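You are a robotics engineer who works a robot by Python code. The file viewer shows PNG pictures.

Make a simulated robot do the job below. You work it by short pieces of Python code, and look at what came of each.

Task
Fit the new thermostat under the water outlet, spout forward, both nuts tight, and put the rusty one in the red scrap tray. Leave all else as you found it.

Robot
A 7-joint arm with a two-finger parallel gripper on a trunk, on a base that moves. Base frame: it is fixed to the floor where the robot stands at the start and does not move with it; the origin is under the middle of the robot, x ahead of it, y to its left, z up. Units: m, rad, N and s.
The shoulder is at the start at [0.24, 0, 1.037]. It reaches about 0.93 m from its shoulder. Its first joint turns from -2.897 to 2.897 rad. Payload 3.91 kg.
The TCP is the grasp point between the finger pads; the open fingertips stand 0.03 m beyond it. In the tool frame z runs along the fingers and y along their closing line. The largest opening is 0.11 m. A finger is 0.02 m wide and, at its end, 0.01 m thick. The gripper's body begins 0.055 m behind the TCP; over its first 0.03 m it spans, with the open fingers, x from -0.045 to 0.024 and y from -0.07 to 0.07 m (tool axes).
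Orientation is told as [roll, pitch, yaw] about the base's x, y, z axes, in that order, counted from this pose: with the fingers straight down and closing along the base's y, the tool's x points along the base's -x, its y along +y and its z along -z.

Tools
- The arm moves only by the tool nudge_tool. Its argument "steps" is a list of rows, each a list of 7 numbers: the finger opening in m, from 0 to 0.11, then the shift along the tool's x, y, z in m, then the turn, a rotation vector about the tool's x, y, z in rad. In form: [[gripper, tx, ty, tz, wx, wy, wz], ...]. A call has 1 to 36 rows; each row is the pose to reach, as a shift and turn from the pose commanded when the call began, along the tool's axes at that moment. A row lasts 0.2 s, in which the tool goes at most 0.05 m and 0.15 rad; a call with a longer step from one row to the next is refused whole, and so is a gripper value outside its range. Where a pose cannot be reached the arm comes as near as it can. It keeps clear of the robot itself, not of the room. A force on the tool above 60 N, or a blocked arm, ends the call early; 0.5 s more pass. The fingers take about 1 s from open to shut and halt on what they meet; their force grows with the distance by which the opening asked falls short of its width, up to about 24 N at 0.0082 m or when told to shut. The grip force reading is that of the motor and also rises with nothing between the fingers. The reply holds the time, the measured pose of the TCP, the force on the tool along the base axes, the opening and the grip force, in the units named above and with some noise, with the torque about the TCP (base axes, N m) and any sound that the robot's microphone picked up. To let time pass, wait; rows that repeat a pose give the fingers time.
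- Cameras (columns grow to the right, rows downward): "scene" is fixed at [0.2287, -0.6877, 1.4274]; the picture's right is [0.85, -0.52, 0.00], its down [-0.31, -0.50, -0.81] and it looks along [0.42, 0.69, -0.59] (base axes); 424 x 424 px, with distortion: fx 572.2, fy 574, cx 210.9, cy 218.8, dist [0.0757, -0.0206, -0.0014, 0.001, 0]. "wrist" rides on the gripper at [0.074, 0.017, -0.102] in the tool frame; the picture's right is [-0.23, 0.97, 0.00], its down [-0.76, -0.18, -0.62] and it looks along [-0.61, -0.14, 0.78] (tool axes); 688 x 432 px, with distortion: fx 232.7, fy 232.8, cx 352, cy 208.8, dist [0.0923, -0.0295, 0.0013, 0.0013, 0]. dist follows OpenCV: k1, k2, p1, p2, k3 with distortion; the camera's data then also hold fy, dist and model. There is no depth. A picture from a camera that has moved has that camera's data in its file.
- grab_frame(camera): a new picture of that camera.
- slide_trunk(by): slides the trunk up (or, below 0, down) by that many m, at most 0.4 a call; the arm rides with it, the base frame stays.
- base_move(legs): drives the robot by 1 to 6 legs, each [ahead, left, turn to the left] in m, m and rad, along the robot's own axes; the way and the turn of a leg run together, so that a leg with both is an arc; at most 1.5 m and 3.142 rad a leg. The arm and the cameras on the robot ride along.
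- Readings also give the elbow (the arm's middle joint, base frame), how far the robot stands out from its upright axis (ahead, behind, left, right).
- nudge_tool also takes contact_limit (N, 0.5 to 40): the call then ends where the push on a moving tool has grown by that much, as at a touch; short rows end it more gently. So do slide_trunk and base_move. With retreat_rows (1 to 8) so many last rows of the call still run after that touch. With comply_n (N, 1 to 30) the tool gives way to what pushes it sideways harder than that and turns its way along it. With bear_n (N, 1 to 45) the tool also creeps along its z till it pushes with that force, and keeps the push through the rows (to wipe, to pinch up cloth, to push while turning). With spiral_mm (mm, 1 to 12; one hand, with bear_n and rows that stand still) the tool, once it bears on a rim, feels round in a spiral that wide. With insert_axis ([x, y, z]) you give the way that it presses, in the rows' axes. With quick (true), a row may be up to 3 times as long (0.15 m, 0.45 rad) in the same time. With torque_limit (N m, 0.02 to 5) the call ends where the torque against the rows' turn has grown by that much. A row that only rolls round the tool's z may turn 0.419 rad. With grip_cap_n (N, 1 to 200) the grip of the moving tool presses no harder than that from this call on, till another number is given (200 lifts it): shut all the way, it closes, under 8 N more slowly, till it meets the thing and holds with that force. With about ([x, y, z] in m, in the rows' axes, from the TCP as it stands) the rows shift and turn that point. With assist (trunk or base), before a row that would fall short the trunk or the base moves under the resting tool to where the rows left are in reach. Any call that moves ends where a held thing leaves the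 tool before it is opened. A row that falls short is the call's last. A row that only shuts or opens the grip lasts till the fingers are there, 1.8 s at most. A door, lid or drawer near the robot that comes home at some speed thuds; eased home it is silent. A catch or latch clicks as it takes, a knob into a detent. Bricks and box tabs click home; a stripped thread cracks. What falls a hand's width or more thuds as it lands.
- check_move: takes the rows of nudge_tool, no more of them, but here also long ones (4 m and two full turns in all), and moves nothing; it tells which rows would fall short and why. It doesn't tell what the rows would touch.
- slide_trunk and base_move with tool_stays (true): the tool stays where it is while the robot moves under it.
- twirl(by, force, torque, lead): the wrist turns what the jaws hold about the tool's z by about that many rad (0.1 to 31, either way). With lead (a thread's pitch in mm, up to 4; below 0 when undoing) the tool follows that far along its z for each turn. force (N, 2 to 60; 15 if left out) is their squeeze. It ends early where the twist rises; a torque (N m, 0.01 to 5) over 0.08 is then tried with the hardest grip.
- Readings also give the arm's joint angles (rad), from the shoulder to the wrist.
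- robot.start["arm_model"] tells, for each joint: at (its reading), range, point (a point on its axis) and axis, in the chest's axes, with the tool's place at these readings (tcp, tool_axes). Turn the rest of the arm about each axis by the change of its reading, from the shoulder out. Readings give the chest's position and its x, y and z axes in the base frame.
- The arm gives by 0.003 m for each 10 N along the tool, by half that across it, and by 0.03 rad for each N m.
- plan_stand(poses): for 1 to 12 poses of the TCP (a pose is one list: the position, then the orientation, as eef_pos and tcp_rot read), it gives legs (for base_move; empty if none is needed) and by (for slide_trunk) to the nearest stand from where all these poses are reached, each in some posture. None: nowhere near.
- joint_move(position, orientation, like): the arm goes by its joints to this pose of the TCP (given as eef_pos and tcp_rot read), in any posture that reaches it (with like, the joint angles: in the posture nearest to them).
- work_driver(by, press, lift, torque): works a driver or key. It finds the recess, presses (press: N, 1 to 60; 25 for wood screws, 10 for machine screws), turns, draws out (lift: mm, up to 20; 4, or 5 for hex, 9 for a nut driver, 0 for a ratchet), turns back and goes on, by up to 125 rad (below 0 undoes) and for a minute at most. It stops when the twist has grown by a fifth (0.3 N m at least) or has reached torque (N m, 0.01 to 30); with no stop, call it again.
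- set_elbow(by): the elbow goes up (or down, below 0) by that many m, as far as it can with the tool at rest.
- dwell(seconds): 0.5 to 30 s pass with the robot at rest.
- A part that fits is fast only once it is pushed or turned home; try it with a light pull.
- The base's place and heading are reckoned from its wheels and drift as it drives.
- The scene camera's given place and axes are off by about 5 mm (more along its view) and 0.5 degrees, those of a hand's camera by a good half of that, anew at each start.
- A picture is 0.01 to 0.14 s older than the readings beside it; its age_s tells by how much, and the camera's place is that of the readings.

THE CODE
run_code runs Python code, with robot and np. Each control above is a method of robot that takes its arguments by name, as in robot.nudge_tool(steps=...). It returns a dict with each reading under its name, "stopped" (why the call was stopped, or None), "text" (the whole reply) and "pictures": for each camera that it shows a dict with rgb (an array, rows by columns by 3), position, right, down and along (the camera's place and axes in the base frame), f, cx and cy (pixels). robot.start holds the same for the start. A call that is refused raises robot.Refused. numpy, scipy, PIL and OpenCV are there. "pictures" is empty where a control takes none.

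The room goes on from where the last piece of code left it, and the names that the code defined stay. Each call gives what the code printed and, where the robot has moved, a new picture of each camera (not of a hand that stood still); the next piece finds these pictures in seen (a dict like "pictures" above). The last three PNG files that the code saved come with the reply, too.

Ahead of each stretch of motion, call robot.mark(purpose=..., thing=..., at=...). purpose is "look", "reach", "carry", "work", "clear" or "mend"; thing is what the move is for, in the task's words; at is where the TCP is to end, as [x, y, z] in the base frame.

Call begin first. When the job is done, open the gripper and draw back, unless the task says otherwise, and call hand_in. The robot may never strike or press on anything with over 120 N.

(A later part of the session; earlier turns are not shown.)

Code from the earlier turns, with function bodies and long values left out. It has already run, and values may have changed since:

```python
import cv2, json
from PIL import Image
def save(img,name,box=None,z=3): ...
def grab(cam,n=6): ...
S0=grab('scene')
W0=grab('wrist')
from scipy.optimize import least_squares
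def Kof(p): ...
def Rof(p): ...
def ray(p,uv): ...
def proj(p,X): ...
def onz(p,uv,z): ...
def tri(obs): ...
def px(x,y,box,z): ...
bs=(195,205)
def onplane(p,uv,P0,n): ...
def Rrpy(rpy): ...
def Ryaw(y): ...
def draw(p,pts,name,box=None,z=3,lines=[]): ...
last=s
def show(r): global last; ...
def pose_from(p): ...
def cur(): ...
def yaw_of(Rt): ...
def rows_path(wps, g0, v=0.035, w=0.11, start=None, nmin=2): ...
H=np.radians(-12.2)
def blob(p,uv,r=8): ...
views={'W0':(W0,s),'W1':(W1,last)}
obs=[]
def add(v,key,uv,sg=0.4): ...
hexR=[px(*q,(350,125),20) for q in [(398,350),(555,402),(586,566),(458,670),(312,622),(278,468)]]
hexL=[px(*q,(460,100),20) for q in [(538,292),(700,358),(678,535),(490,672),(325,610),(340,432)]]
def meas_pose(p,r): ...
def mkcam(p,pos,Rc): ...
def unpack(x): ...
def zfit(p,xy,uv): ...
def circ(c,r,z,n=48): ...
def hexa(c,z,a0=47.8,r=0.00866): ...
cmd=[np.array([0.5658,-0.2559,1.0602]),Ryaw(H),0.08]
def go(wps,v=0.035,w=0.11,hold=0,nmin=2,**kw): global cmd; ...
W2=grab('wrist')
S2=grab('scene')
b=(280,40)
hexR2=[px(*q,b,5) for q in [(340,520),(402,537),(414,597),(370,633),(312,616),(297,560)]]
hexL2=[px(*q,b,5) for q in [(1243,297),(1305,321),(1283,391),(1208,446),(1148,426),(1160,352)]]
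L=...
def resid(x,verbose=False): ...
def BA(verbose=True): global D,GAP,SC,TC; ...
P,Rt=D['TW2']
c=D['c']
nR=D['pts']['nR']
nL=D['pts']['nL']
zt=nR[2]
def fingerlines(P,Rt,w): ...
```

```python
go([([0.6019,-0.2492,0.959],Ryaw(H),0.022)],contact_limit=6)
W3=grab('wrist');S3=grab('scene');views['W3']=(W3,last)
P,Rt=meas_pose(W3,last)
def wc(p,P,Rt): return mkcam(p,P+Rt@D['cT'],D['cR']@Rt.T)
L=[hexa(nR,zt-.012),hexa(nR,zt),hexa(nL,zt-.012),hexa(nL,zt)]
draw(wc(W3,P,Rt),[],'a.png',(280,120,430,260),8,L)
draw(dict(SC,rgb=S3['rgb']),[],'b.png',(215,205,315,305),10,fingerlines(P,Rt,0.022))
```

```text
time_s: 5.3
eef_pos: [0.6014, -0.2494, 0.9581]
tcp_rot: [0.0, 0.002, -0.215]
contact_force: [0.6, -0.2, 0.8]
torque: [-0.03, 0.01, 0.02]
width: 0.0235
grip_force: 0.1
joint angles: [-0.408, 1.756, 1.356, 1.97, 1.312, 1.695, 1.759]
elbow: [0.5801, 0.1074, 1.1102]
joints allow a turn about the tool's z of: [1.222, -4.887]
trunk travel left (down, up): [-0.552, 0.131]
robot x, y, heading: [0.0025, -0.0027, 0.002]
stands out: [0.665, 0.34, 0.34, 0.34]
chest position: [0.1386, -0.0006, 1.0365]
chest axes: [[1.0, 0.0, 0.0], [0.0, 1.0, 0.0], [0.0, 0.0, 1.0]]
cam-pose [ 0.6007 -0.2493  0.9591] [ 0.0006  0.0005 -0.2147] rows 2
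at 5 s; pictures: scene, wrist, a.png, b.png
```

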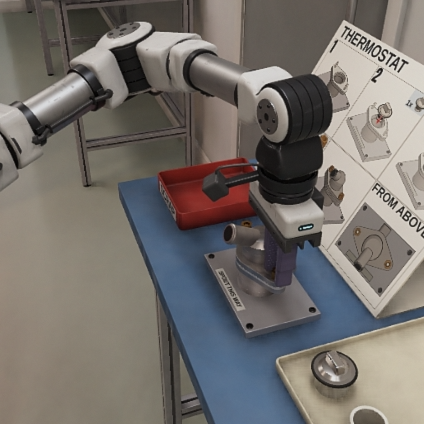

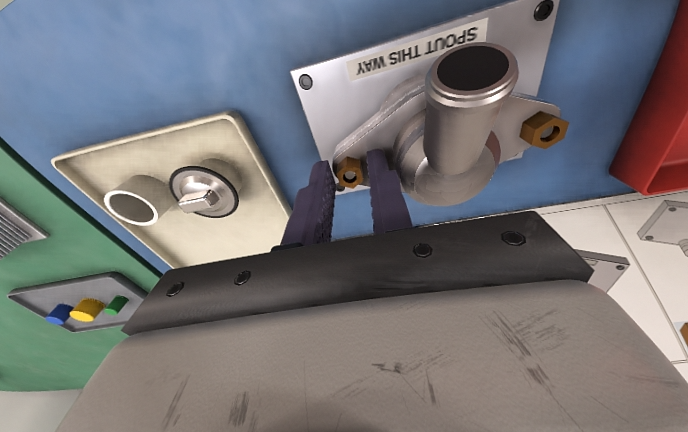

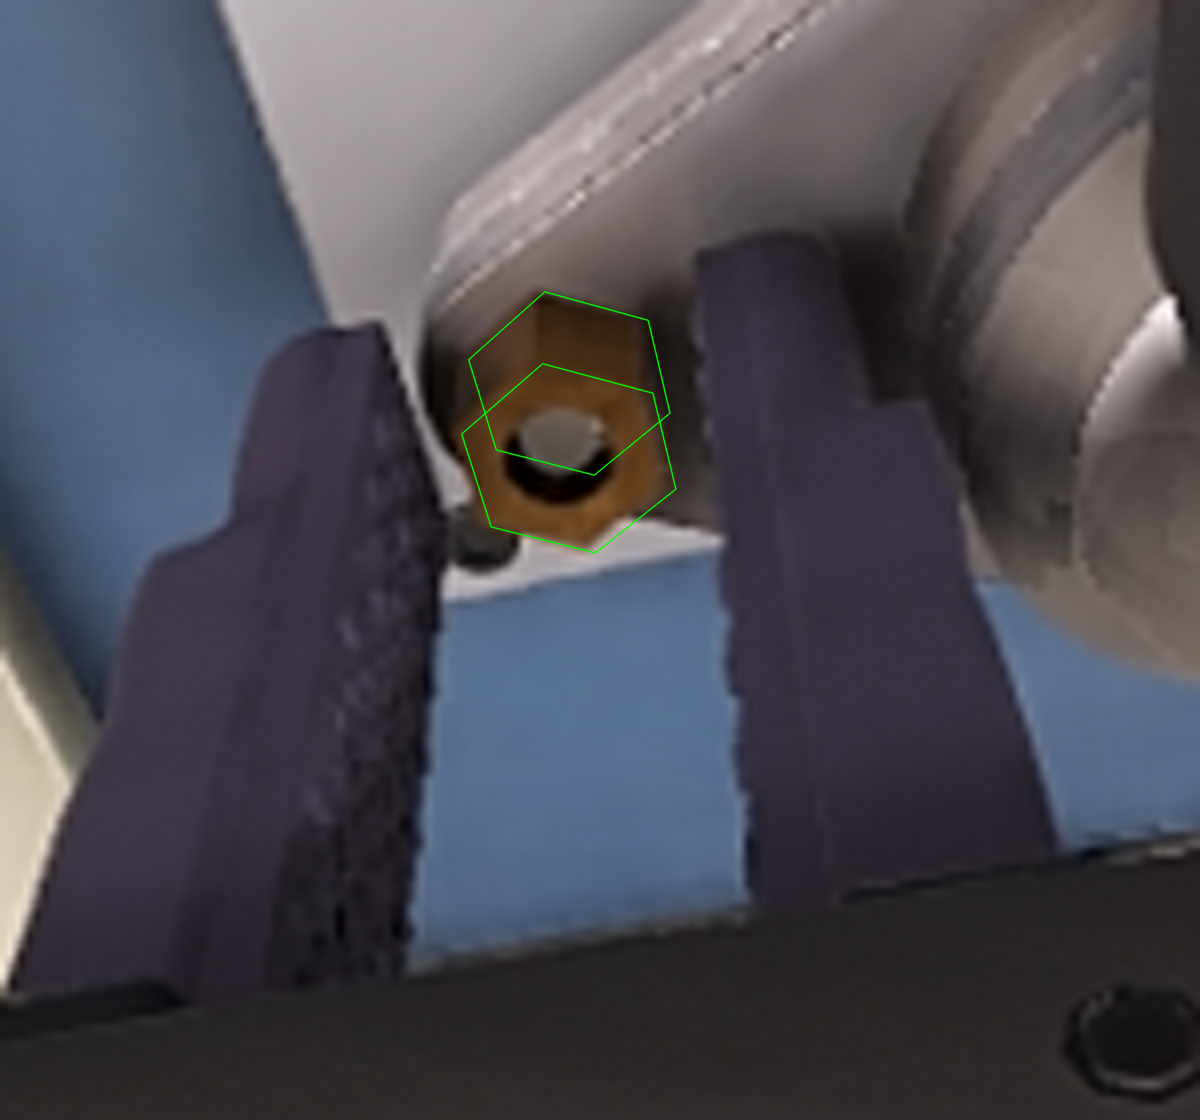

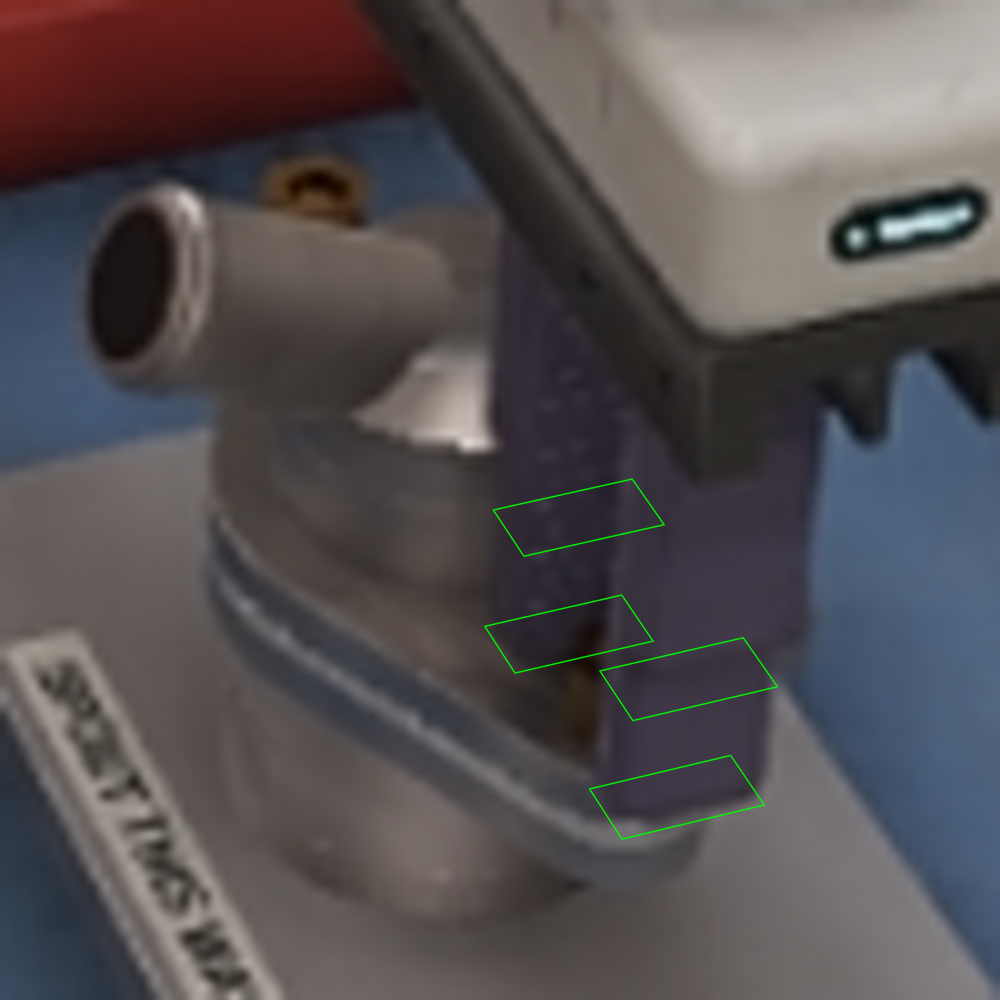

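```python
robot.mark(purpose='work',thing='right nut',at=[0.602,-0.249,0.968])
r=robot.twirl(by=-6.28,force=20,torque=1.5,lead=-1.25); show(r)
W4=grab('wrist');S4=grab('scene')
P,Rt=meas_pose(W4,last);print(P,yaw_of(Rt))
draw(wc(W4,P,Rt),[],'a.png',(280,120,430,260),8,L)
draw(dict(SC,rgb=S4['rgb']),[],'b.png',(215,205,315,305),10,L[:2])
```

```text
time_s: 18.0
eef_pos: [0.6009, -0.2496, 0.9621]
tcp_rot: [0.003, 0.005, 2.925]
contact_force: [-0.7, -0.6, -0.2]
mean force: [-0.37, 0.26, -1.15]
torque: [-0.01, -0.03, 0.01]
width: 0.0235
grip_force: 0.1
joint angles: [-0.442, 1.948, 1.471, 1.972, 1.189, 1.508, -1.323]
elbow: [0.5564, 0.112, 1.1719]
trunk travel left (down, up): [-0.552, 0.13]
robot x, y, heading: [0.0025, -0.0027, 0.002]
stands out: [0.696, 0.34, 0.34, 0.34]
chest position: [0.1386, -0.0006, 1.037]
chest axes: [[1.0, 0.0, 0.0], [0.0, 1.0, 0.0], [0.0, 0.0, 1.0]]
fingers rolled: -6.283
strokes: 3
[ 0.6007 -0.2499  0.9616] [0.0039 0.0048 2.924 ]
at 18 s; pictures: scene, wrist, a.png, b.png
```

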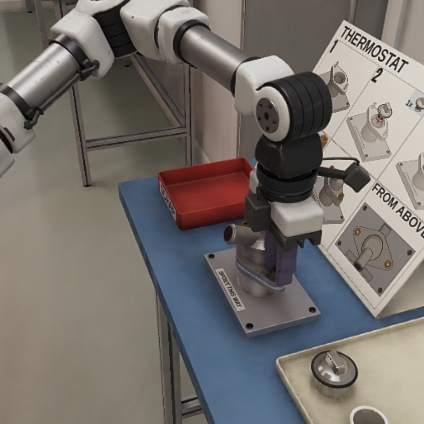

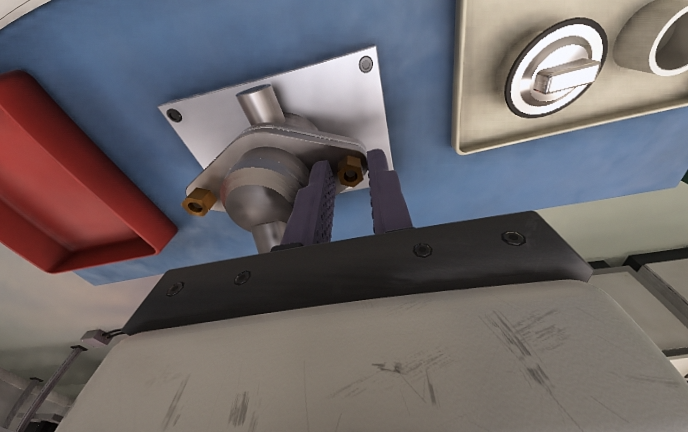

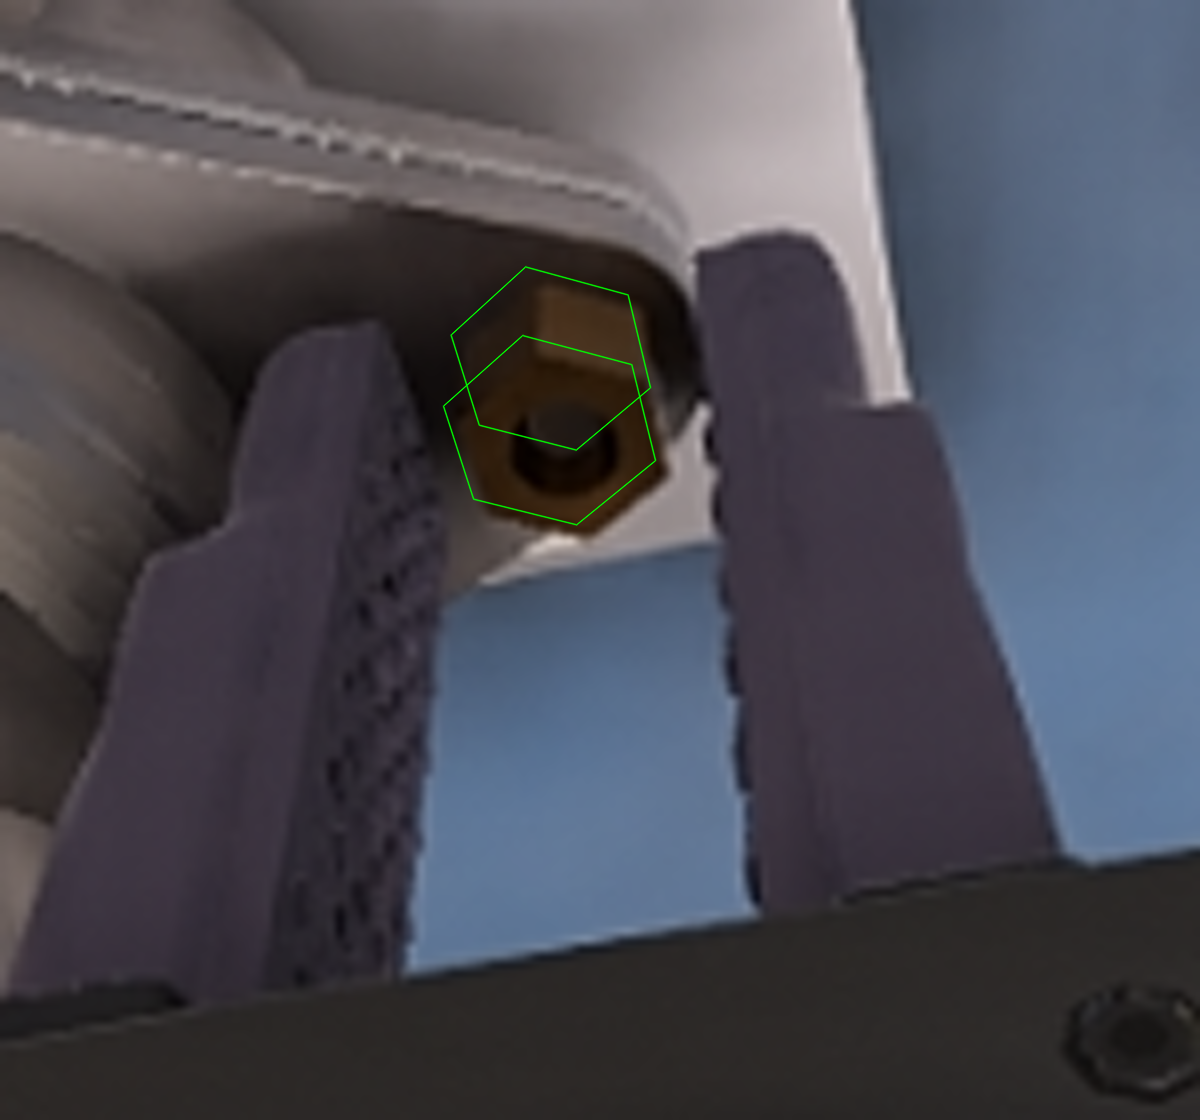

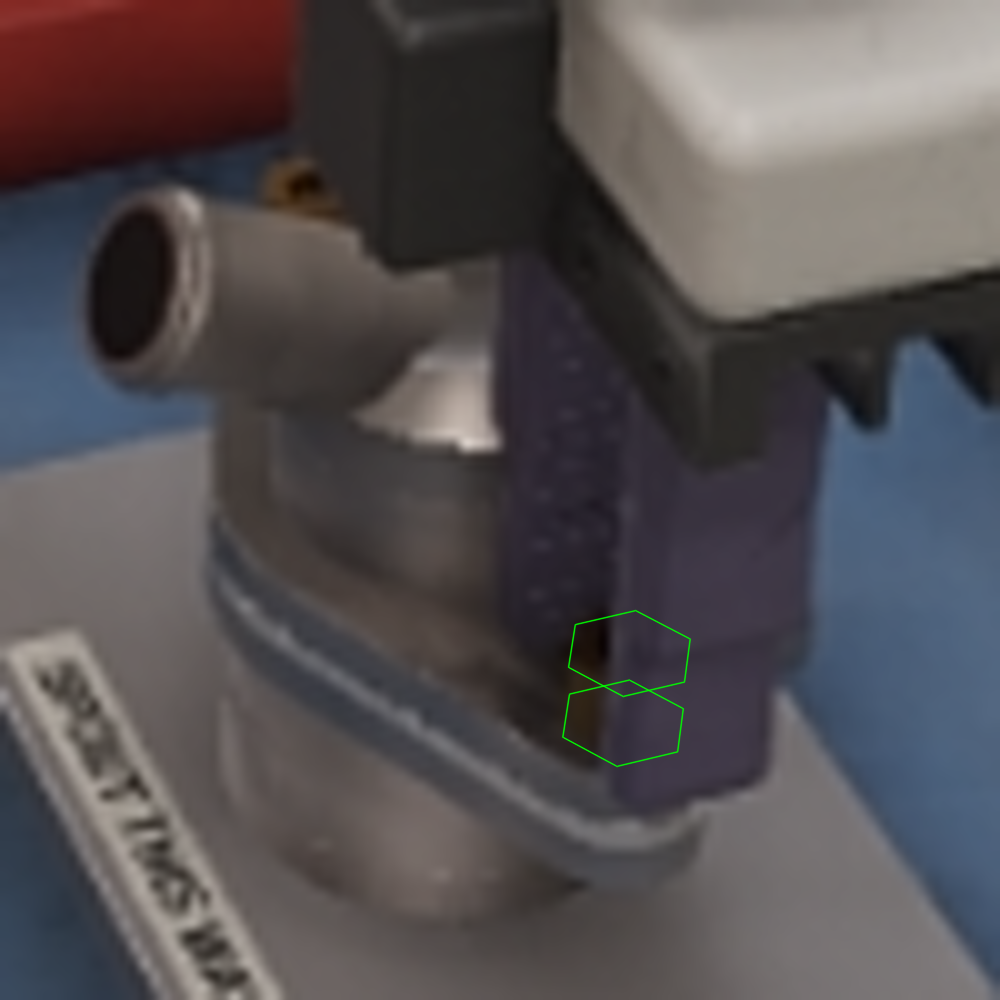

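```python
views['W4']=(W4,last)
save(W4['rgb'],'a.png',(140,30,400,230),5)
save(W3['rgb'],'b.png',(285,0,585,200),4)
save(W4['rgb'],'c.png',(490,0,688,130),6)
```

```text
at 18 s; pictures: a.png, b.png, c.png
```

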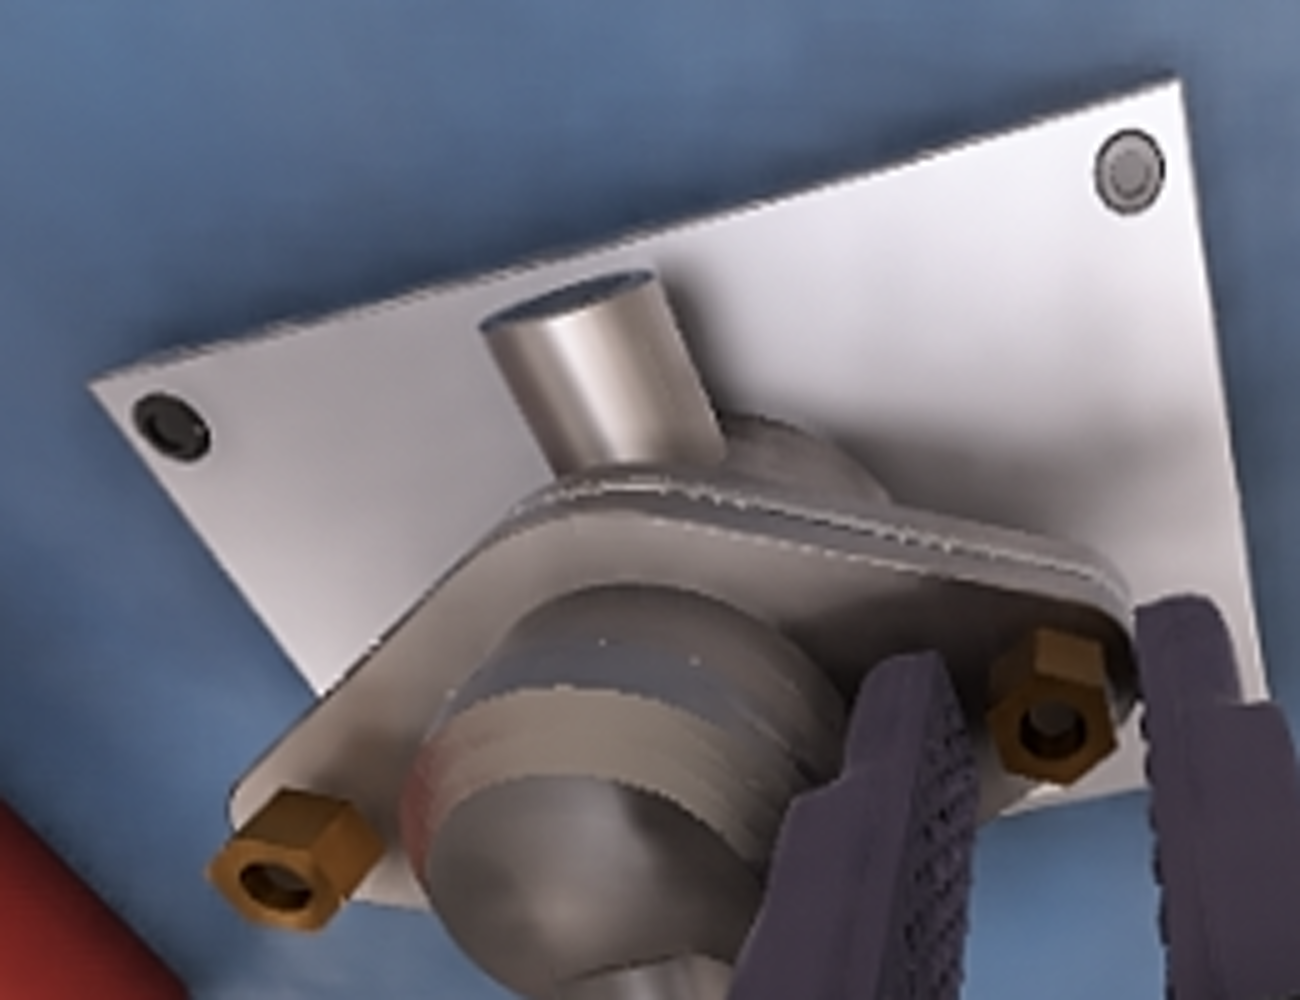

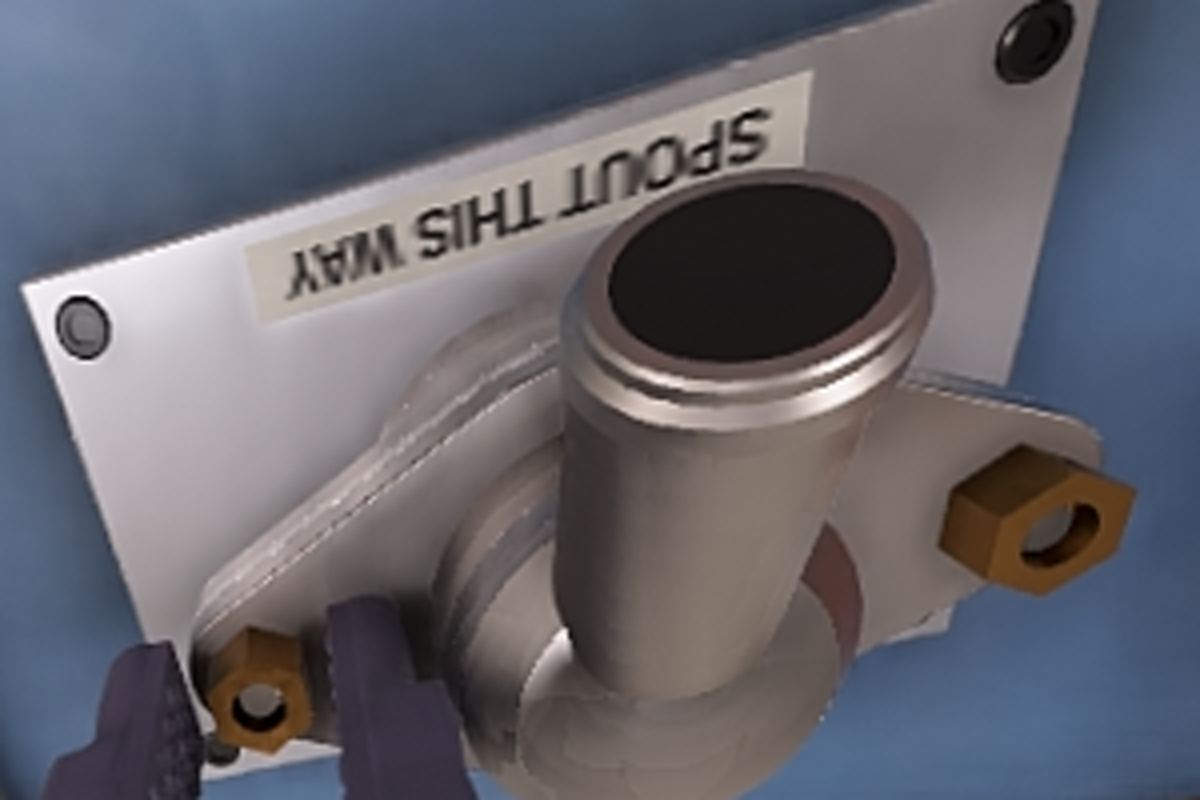

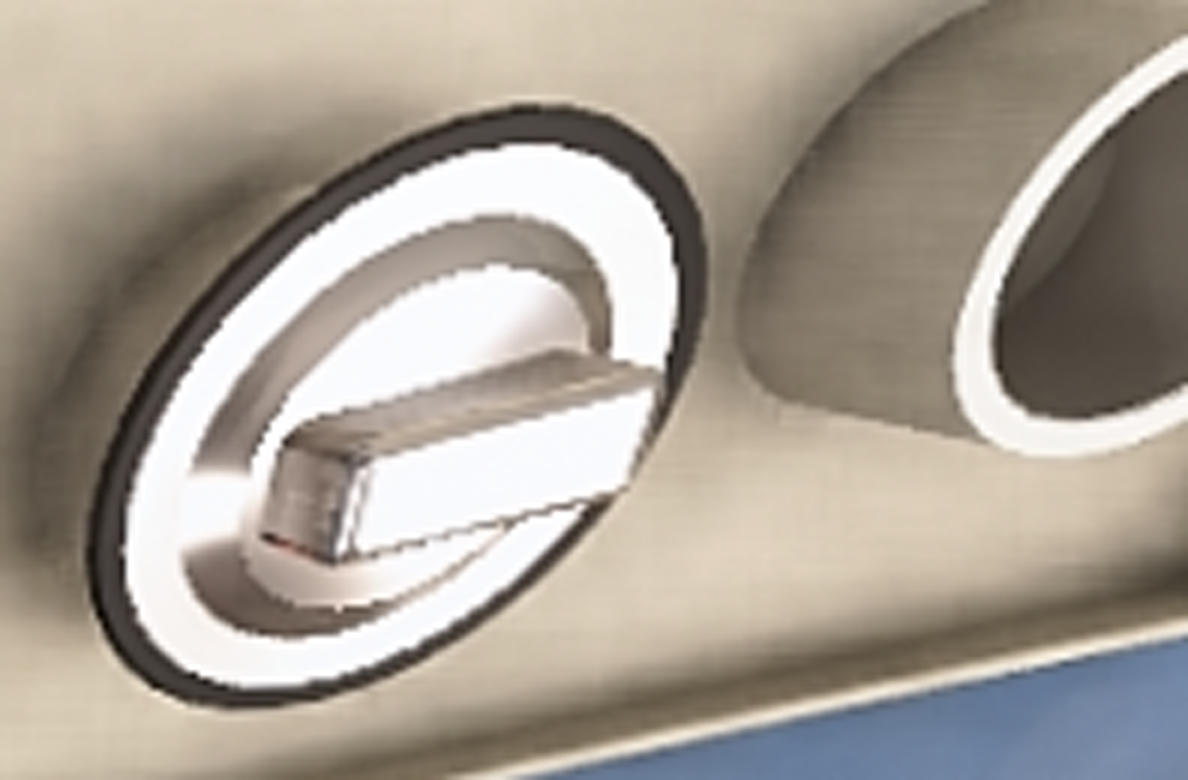

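```python
b=(140,30)
add('W4','BL',px(172,427,b,5),0.3);add('W4','BR',px(1130,171,b,5),0.3);add('W4','nL',px(276,886,b,5),0.3)
uR4=px(1053,730,b,5)
b=(285,0)
add('W3','FR',px(83,327,b,4),0.3);add('W3','FL',px(1035,41,b,4),0.3);add('W3','nL',px(1061,534,b,4),0.3);add('W3','nR',px(559,455,(280,120),8),0.3)
BA()
c=D['c'];nR=D['pts']['nR'];nL=D['pts']['nL'];zt=nR[2]
print('risen',zfit(D['W4'],nR,uR4)-nR)
for k in('TW2','TW3','TW4'): print(k,D[k][0],yaw_of(D[k][1]),D[k][1].T@(nR-D[k][0]))
print('stud top',zfit(D['W3'],nR,px(561,433,(280,120),8)),zfit(D['W2'],nL,px(1207,366,(280,40),5)))
```

```text
W1 FR [-0.05 -0.08]
W1 BR [-0.01  0.05]
W1 FL [-0.05  0.08]
W1 BL [ 0.1  -0.06]
W0 FR [-0.01  0.  ]
W0 BR [-0.01  0.03]
S FR [ 0.05 -0.02]
S BR [-0.05 -0.  ]
S FL [-0.    0.06]
W1 nR [-0.   -0.04]
W1 nL [ 0.06 -0.12]
S nR [0.02 0.18]
S nL [ 0.   -0.29]
W0 ('f', 1, -1, 0.11) [0.42 0.21]
W0 ('f', -1, -1, 0.11) [ 0.25 -0.12]
W0 ('f', 1, 1, 0.11) [-0.01  0.29]
W0 ('f', -1, 1, 0.11) [-0.16 -0.36]
W1 ('f', 1, -1, 0.0795) [-0.66 -0.6 ]
W1 ('f', -1, -1, 0.0795) [-0.11 -0.2 ]
W1 ('f', 1, 1, 0.0795) [-0.24 -0.18]
W1 ('f', -1, 1, 0.0795) [1.1 0.5]
W2 FR [-0.01 -0.12]
W2 BR [ 0.08 -0.03]
W2 nR [-0.07  0.08]
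W2 nL [-0.07  0.04]
W2 ('f', 1, -1, 0.026) [0.61 0.11]
W2 ('f', -1, -1, 0.026) [-0.15  0.2 ]
W2 ('f', 1, 1, 0.026) [-0.82  0.73]
W4 BL [-0.06  0.16]
W4 BR [-0.02  0.01]
W4 nL [-0.03 -0.16]
W3 FR [-0.06 -0.07]
W3 FL [-0.04 -0.01]
W3 nL [0.02 0.06]
W3 nR [0.1  0.05]
x [-0.0022  0.0014 -0.0036 -0.0018  0.0033 -0.0035  0.0015 -0.0004  0.0005 -0.0039 -0.0011  0.0019  0.0025 -0.0007  0.0042  0.0004 -0.0001  0.0002
  0.0001 -0.0005  0.0003 -0.    ] 0.0019199459627350565
sd [0.0004 0.0003 0.0006 0.0018 0.0018 0.0015 0.0031 0.0027 0.0033 0.0037 0.0036 0.0032 0.0004 0.0004 0.0008 0.0019 0.0002 0.0003 0.0002 0.0004 0.0001
 0.01  ]
c [ 0.6125 -0.1967  0.8732] -12.176599567761853 nR [ 0.6011 -0.2496  0.9387] nL [ 0.6239 -0.1437  0.9387] cost 16.691925381236672
risen [0.     0.0001 0.0018]
TW2 [ 0.6029 -0.2507  0.9846] [ 0.0005  0.0023 -0.2159] [0.0019 0.0007 0.0459]
TW3 [ 0.6013 -0.2493  0.9588] [ 0.0002  0.0012 -0.215 ] [ 0.0001 -0.0003  0.0201]
TW4 [ 0.601  -0.2493  0.9616] [0.0036 0.0046 2.9242] [0.0001 0.0002 0.0229]
stud top [ 0.6011 -0.2495  0.9353] [ 0.6241 -0.1439  0.9354]
at 18 s; pictures: none, as the robot has not moved
```

```python
r=robot.twirl(by=-31,force=15,lead=-1.5); show(r)
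def look(box=(280,120,430,260),z=8,L=[],sbox=(215,205,315,305),sz=10):
    global Wn,Sn,Pn,Rn
    Wn=grab('wrist');Sn=grab('scene')
    Pn,Rn=meas_pose(Wn,last);print('pose',Pn,yaw_of(Rn))
    Wn=wc(Wn,Pn,Rn);Sn=dict(SC,rgb=Sn['rgb'])
    draw(Wn,[],'a.png',box,z,L)
    draw(Sn,[],'b.png',sbox,sz,L)
look()
```

```text
time_s: 62.3
eef_pos: [0.6015, -0.2501, 0.97]
tcp_rot: [0.012, 0.011, -1.929]
contact_force: [-0.3, -0.4, -0.6]
torque: [0.01, 0.01, 0.0]
width: 0.0144
grip_force: 13.3
joint angles: [-0.447, 2.08, 1.536, 1.969, 1.1, 1.414, -2.705]
elbow: [0.5403, 0.103, 1.2168]
trunk travel left (down, up): [-0.554, 0.128]
robot x, y, heading: [0.0025, -0.0027, 0.002]
stands out: [0.665, 0.34, 0.34, 0.34]
chest position: [0.14, 0.0003, 1.0403]
chest axes: [[1.0, 0.0, 0.0], [0.0, 1.0, 0.0], [0.0, 0.0, 1.0]]
fingers rolled: -20.246
strokes: 7
stopped: it has come off its thread and is still held
pose [ 0.6007 -0.25    0.9708] [ 0.012   0.0103 -1.9292]
at 62 s; pictures: scene, wrist, a.png, b.png
```

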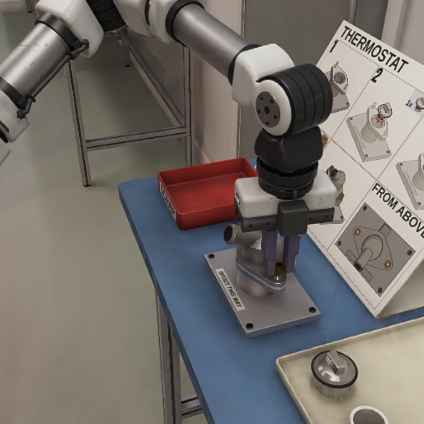

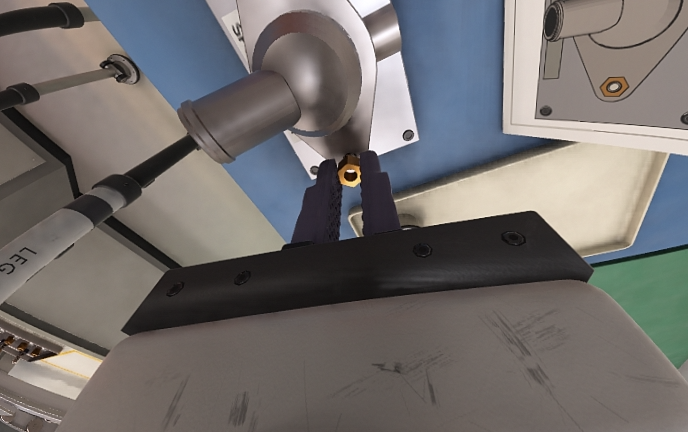

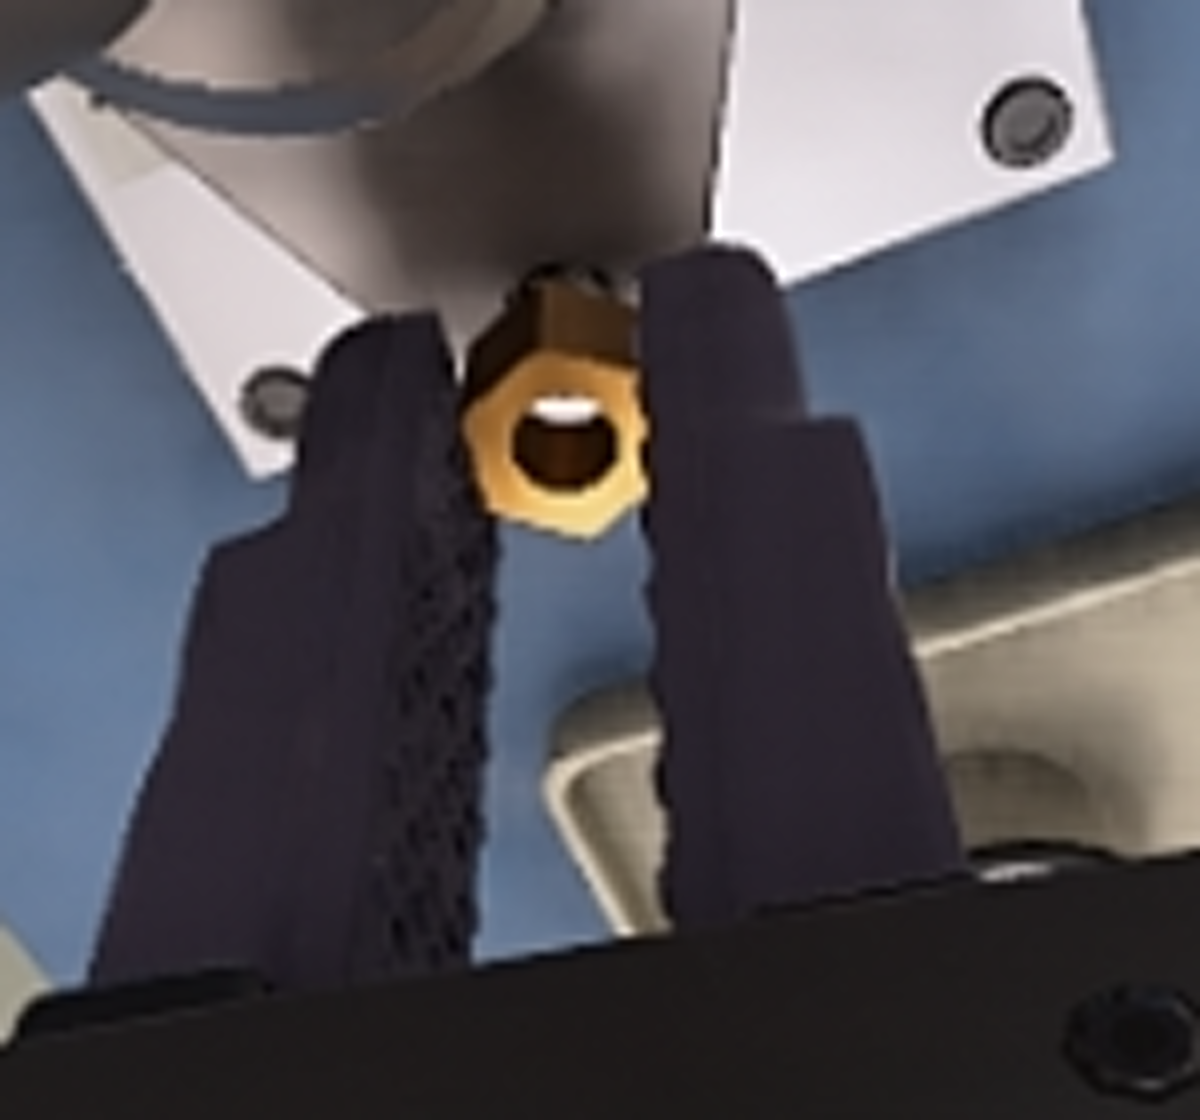

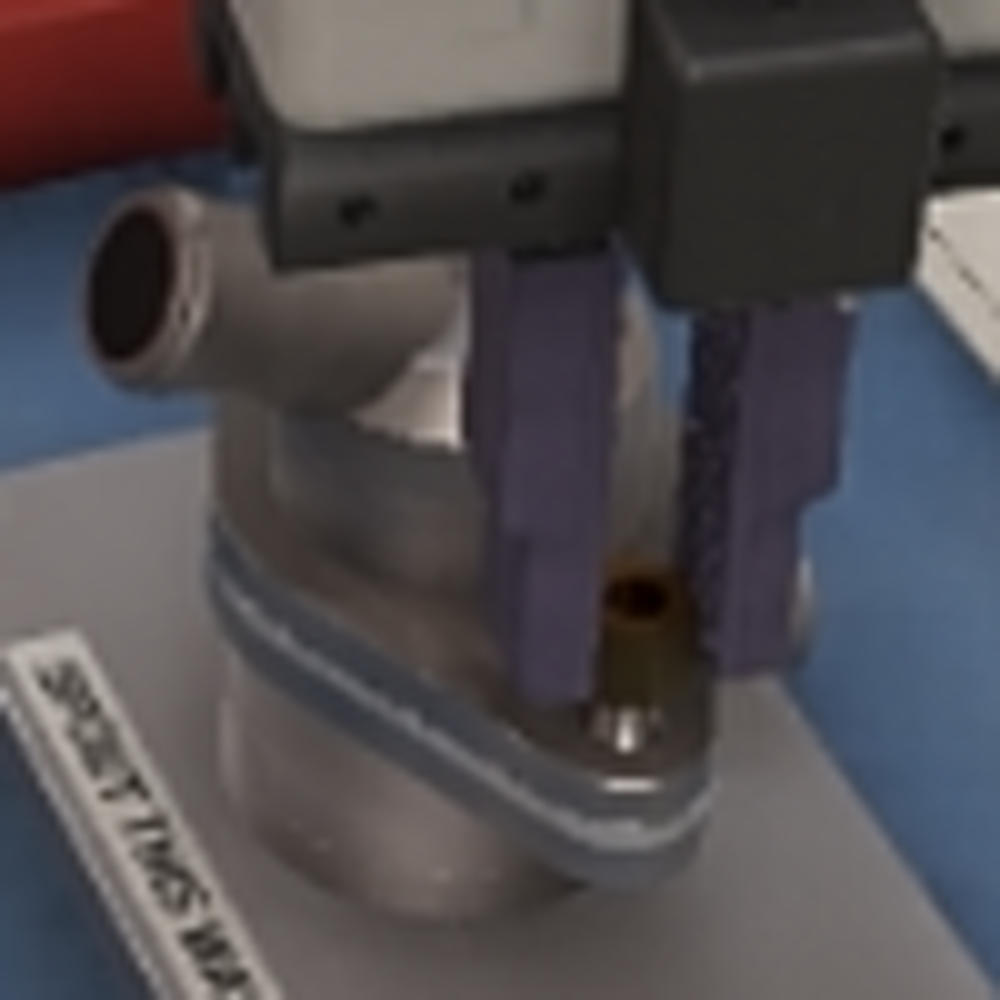

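```python
W5=Wn
e1,e2=D['e1'],D['e2'];H=D['h']
def uvz(X): return np.array([(X-c)@e1,(X-c)@e2,X[2]])
def XYZ(u,v,z): return np.r_[(c+u*e1+v*e2)[:2],z]
def toolpt(uv,xy=(0,0)): return zfit(TC,xy,uv)
print('nut top in tool',toolpt(px(566,440,(280,120),8)))
# top-down mosaics at a given height
def ortho(p,z,u0,u1,v0,v1,res=0.0005):
    U,V=np.meshgrid(np.arange(u1,u0,-res),np.arange(v1,v0,-res),indexing='ij')
    X=c+U[...,None]*e1+V[...,None]*e2; X[...,2]=z
    Y=(X.reshape(-1,3)-p['position'])@Rof(p).T
    q=proj(p,X.reshape(-1,3)); q[(Y[:,2]<=0)|(np.hypot(Y[:,0],Y[:,1])>1.8*Y[:,2])]=-10
    q=q.reshape(U.shape+(2,)).astype(np.float32)
    im=cv2.remap(p['rgb'],q[...,0],q[...,1],cv2.INTER_CUBIC)
    return im
def grid(im,u0,u1,v0,v1,res,st):
    im=im.copy()
    for u in np.arange(np.ceil(u0/st)*st,u1,st):
        y=int(round((u1-u)/res)); cv2.line(im,(0,y),(im.shape[1],y),(0,255,0),1); cv2.putText(im,'%.3f'%u,(2,y-2),0,.4,(255,255,0))
    for v in np.arange(np.ceil(v0/st)*st,v1,st):
        x=int(round((v1-v)/res)); cv2.line(im,(x,0),(x,im.shape[0]),(0,255,0),1); cv2.putText(im,'%.3f'%v,(x+2,12),0,.4,(255,255,0))
    return im
B=(-.17,.33,-.35,.33)
for n,p in(('a',W5),('b',SC),('c',D['W1'])):
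    Image.fromarray(grid(ortho(p,0.866,*B,0.0006),*B,0.0006,.05)).save(n+'.png')
X=onz(SC,px(410,1022,bs,8),c[2]);print('table',zfit(SC,X,px(412,1066,bs,8)))
```

```text
nut top in tool [-0.      0.0001  0.0225]
table [ 0.5416 -0.2692  0.863 ]
at 62 s; pictures: a.png, b.png, c.png
```

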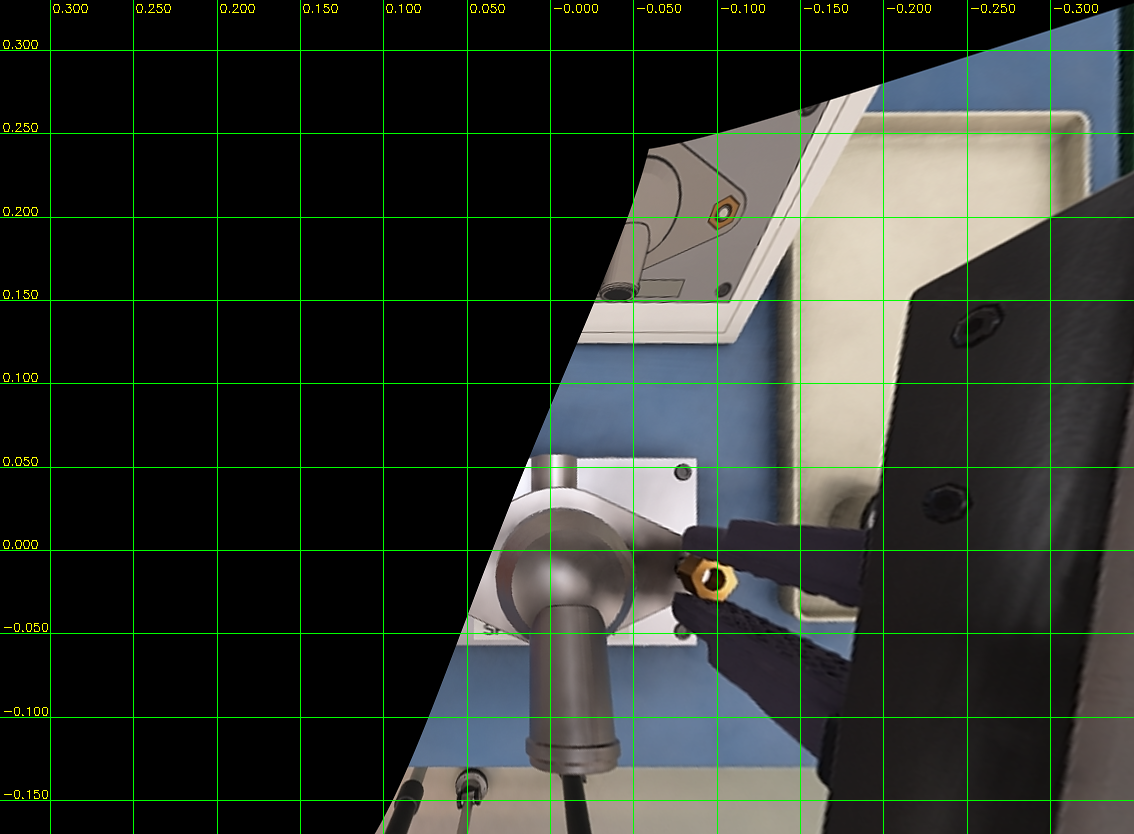

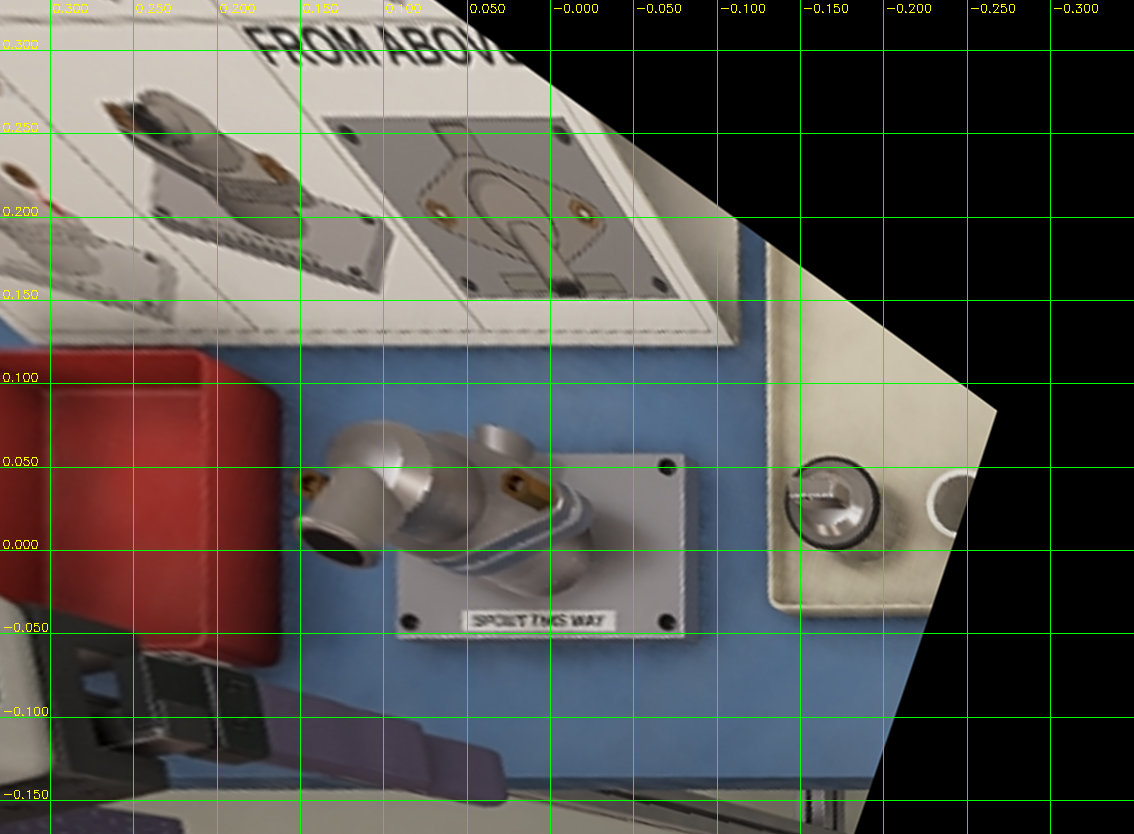

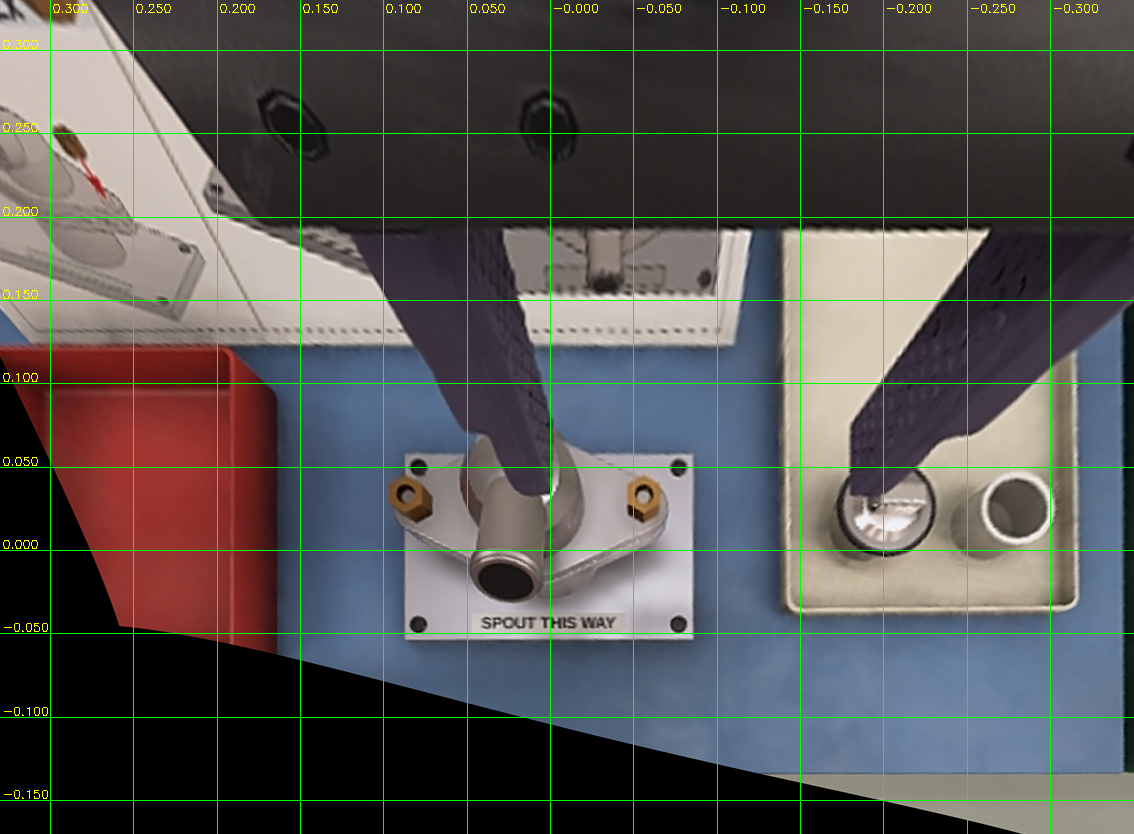

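```python
def sync(g):
    global cmd
    P,Rt=meas_pose(robot.grab_frame(camera='wrist')['pictures']['wrist'],last); cmd=[P,Rt,g]
sync(0.0)
Y1=H+np.radians(120)
pR=XYZ(0.075,-0.175,0.8995)
y0=yaw_of(cmd[1])[2]+2*np.pi
wps=[(cmd[0]+[0,0,0.018],cmd[1],0.0),(XYZ(0.04,-0.125,0.985),Ryaw(y0+(Y1-y0)*0.55),0.0),(pR+[0,0,0.012],Ryaw(Y1),0.0)]
print(robot.check_move(steps=rows_path(wps,0,w=0.14,start=cmd[:2]))['text'])
robot.mark(purpose='carry',thing='right nut',at=list(pR))
go(wps,w=0.14)
look(sbox=(290,290,424,424),sz=8)
```

```text
every row is in reach
time_s: 68.7
eef_pos: [0.6488, -0.3835, 0.9109]
tcp_rot: [-0.001, -0.003, 1.882]
contact_force: [0.5, 0.0, 0.4]
torque: [0.03, 0.01, 0.02]
width: 0.0142
grip_force: 24.2
joint angles: [-0.023, 1.702, 1.51, 1.539, 1.443, 1.637, -0.265]
elbow: [0.5966, -0.0271, 1.0887]
joints allow a turn about the tool's z of: [3.142, -2.793]
trunk travel left (down, up): [-0.554, 0.128]
robot x, y, heading: [0.0025, -0.0027, 0.002]
stands out: [0.71, 0.34, 0.34, 0.484]
chest position: [0.139, 0.0001, 1.0385]
chest axes: [[1.0, 0.0, 0.0], [0.0, 1.0, 0.0], [0.0, 0.0, 1.0]]
cam-pose [ 0.6477 -0.3851  0.9104] [-0.001  -0.0017  1.8841] rows 30
pose [ 0.6483 -0.3843  0.9107] [-0.001  -0.0022  1.8833]
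at 69 s; pictures: scene, wrist, a.png, b.png
```

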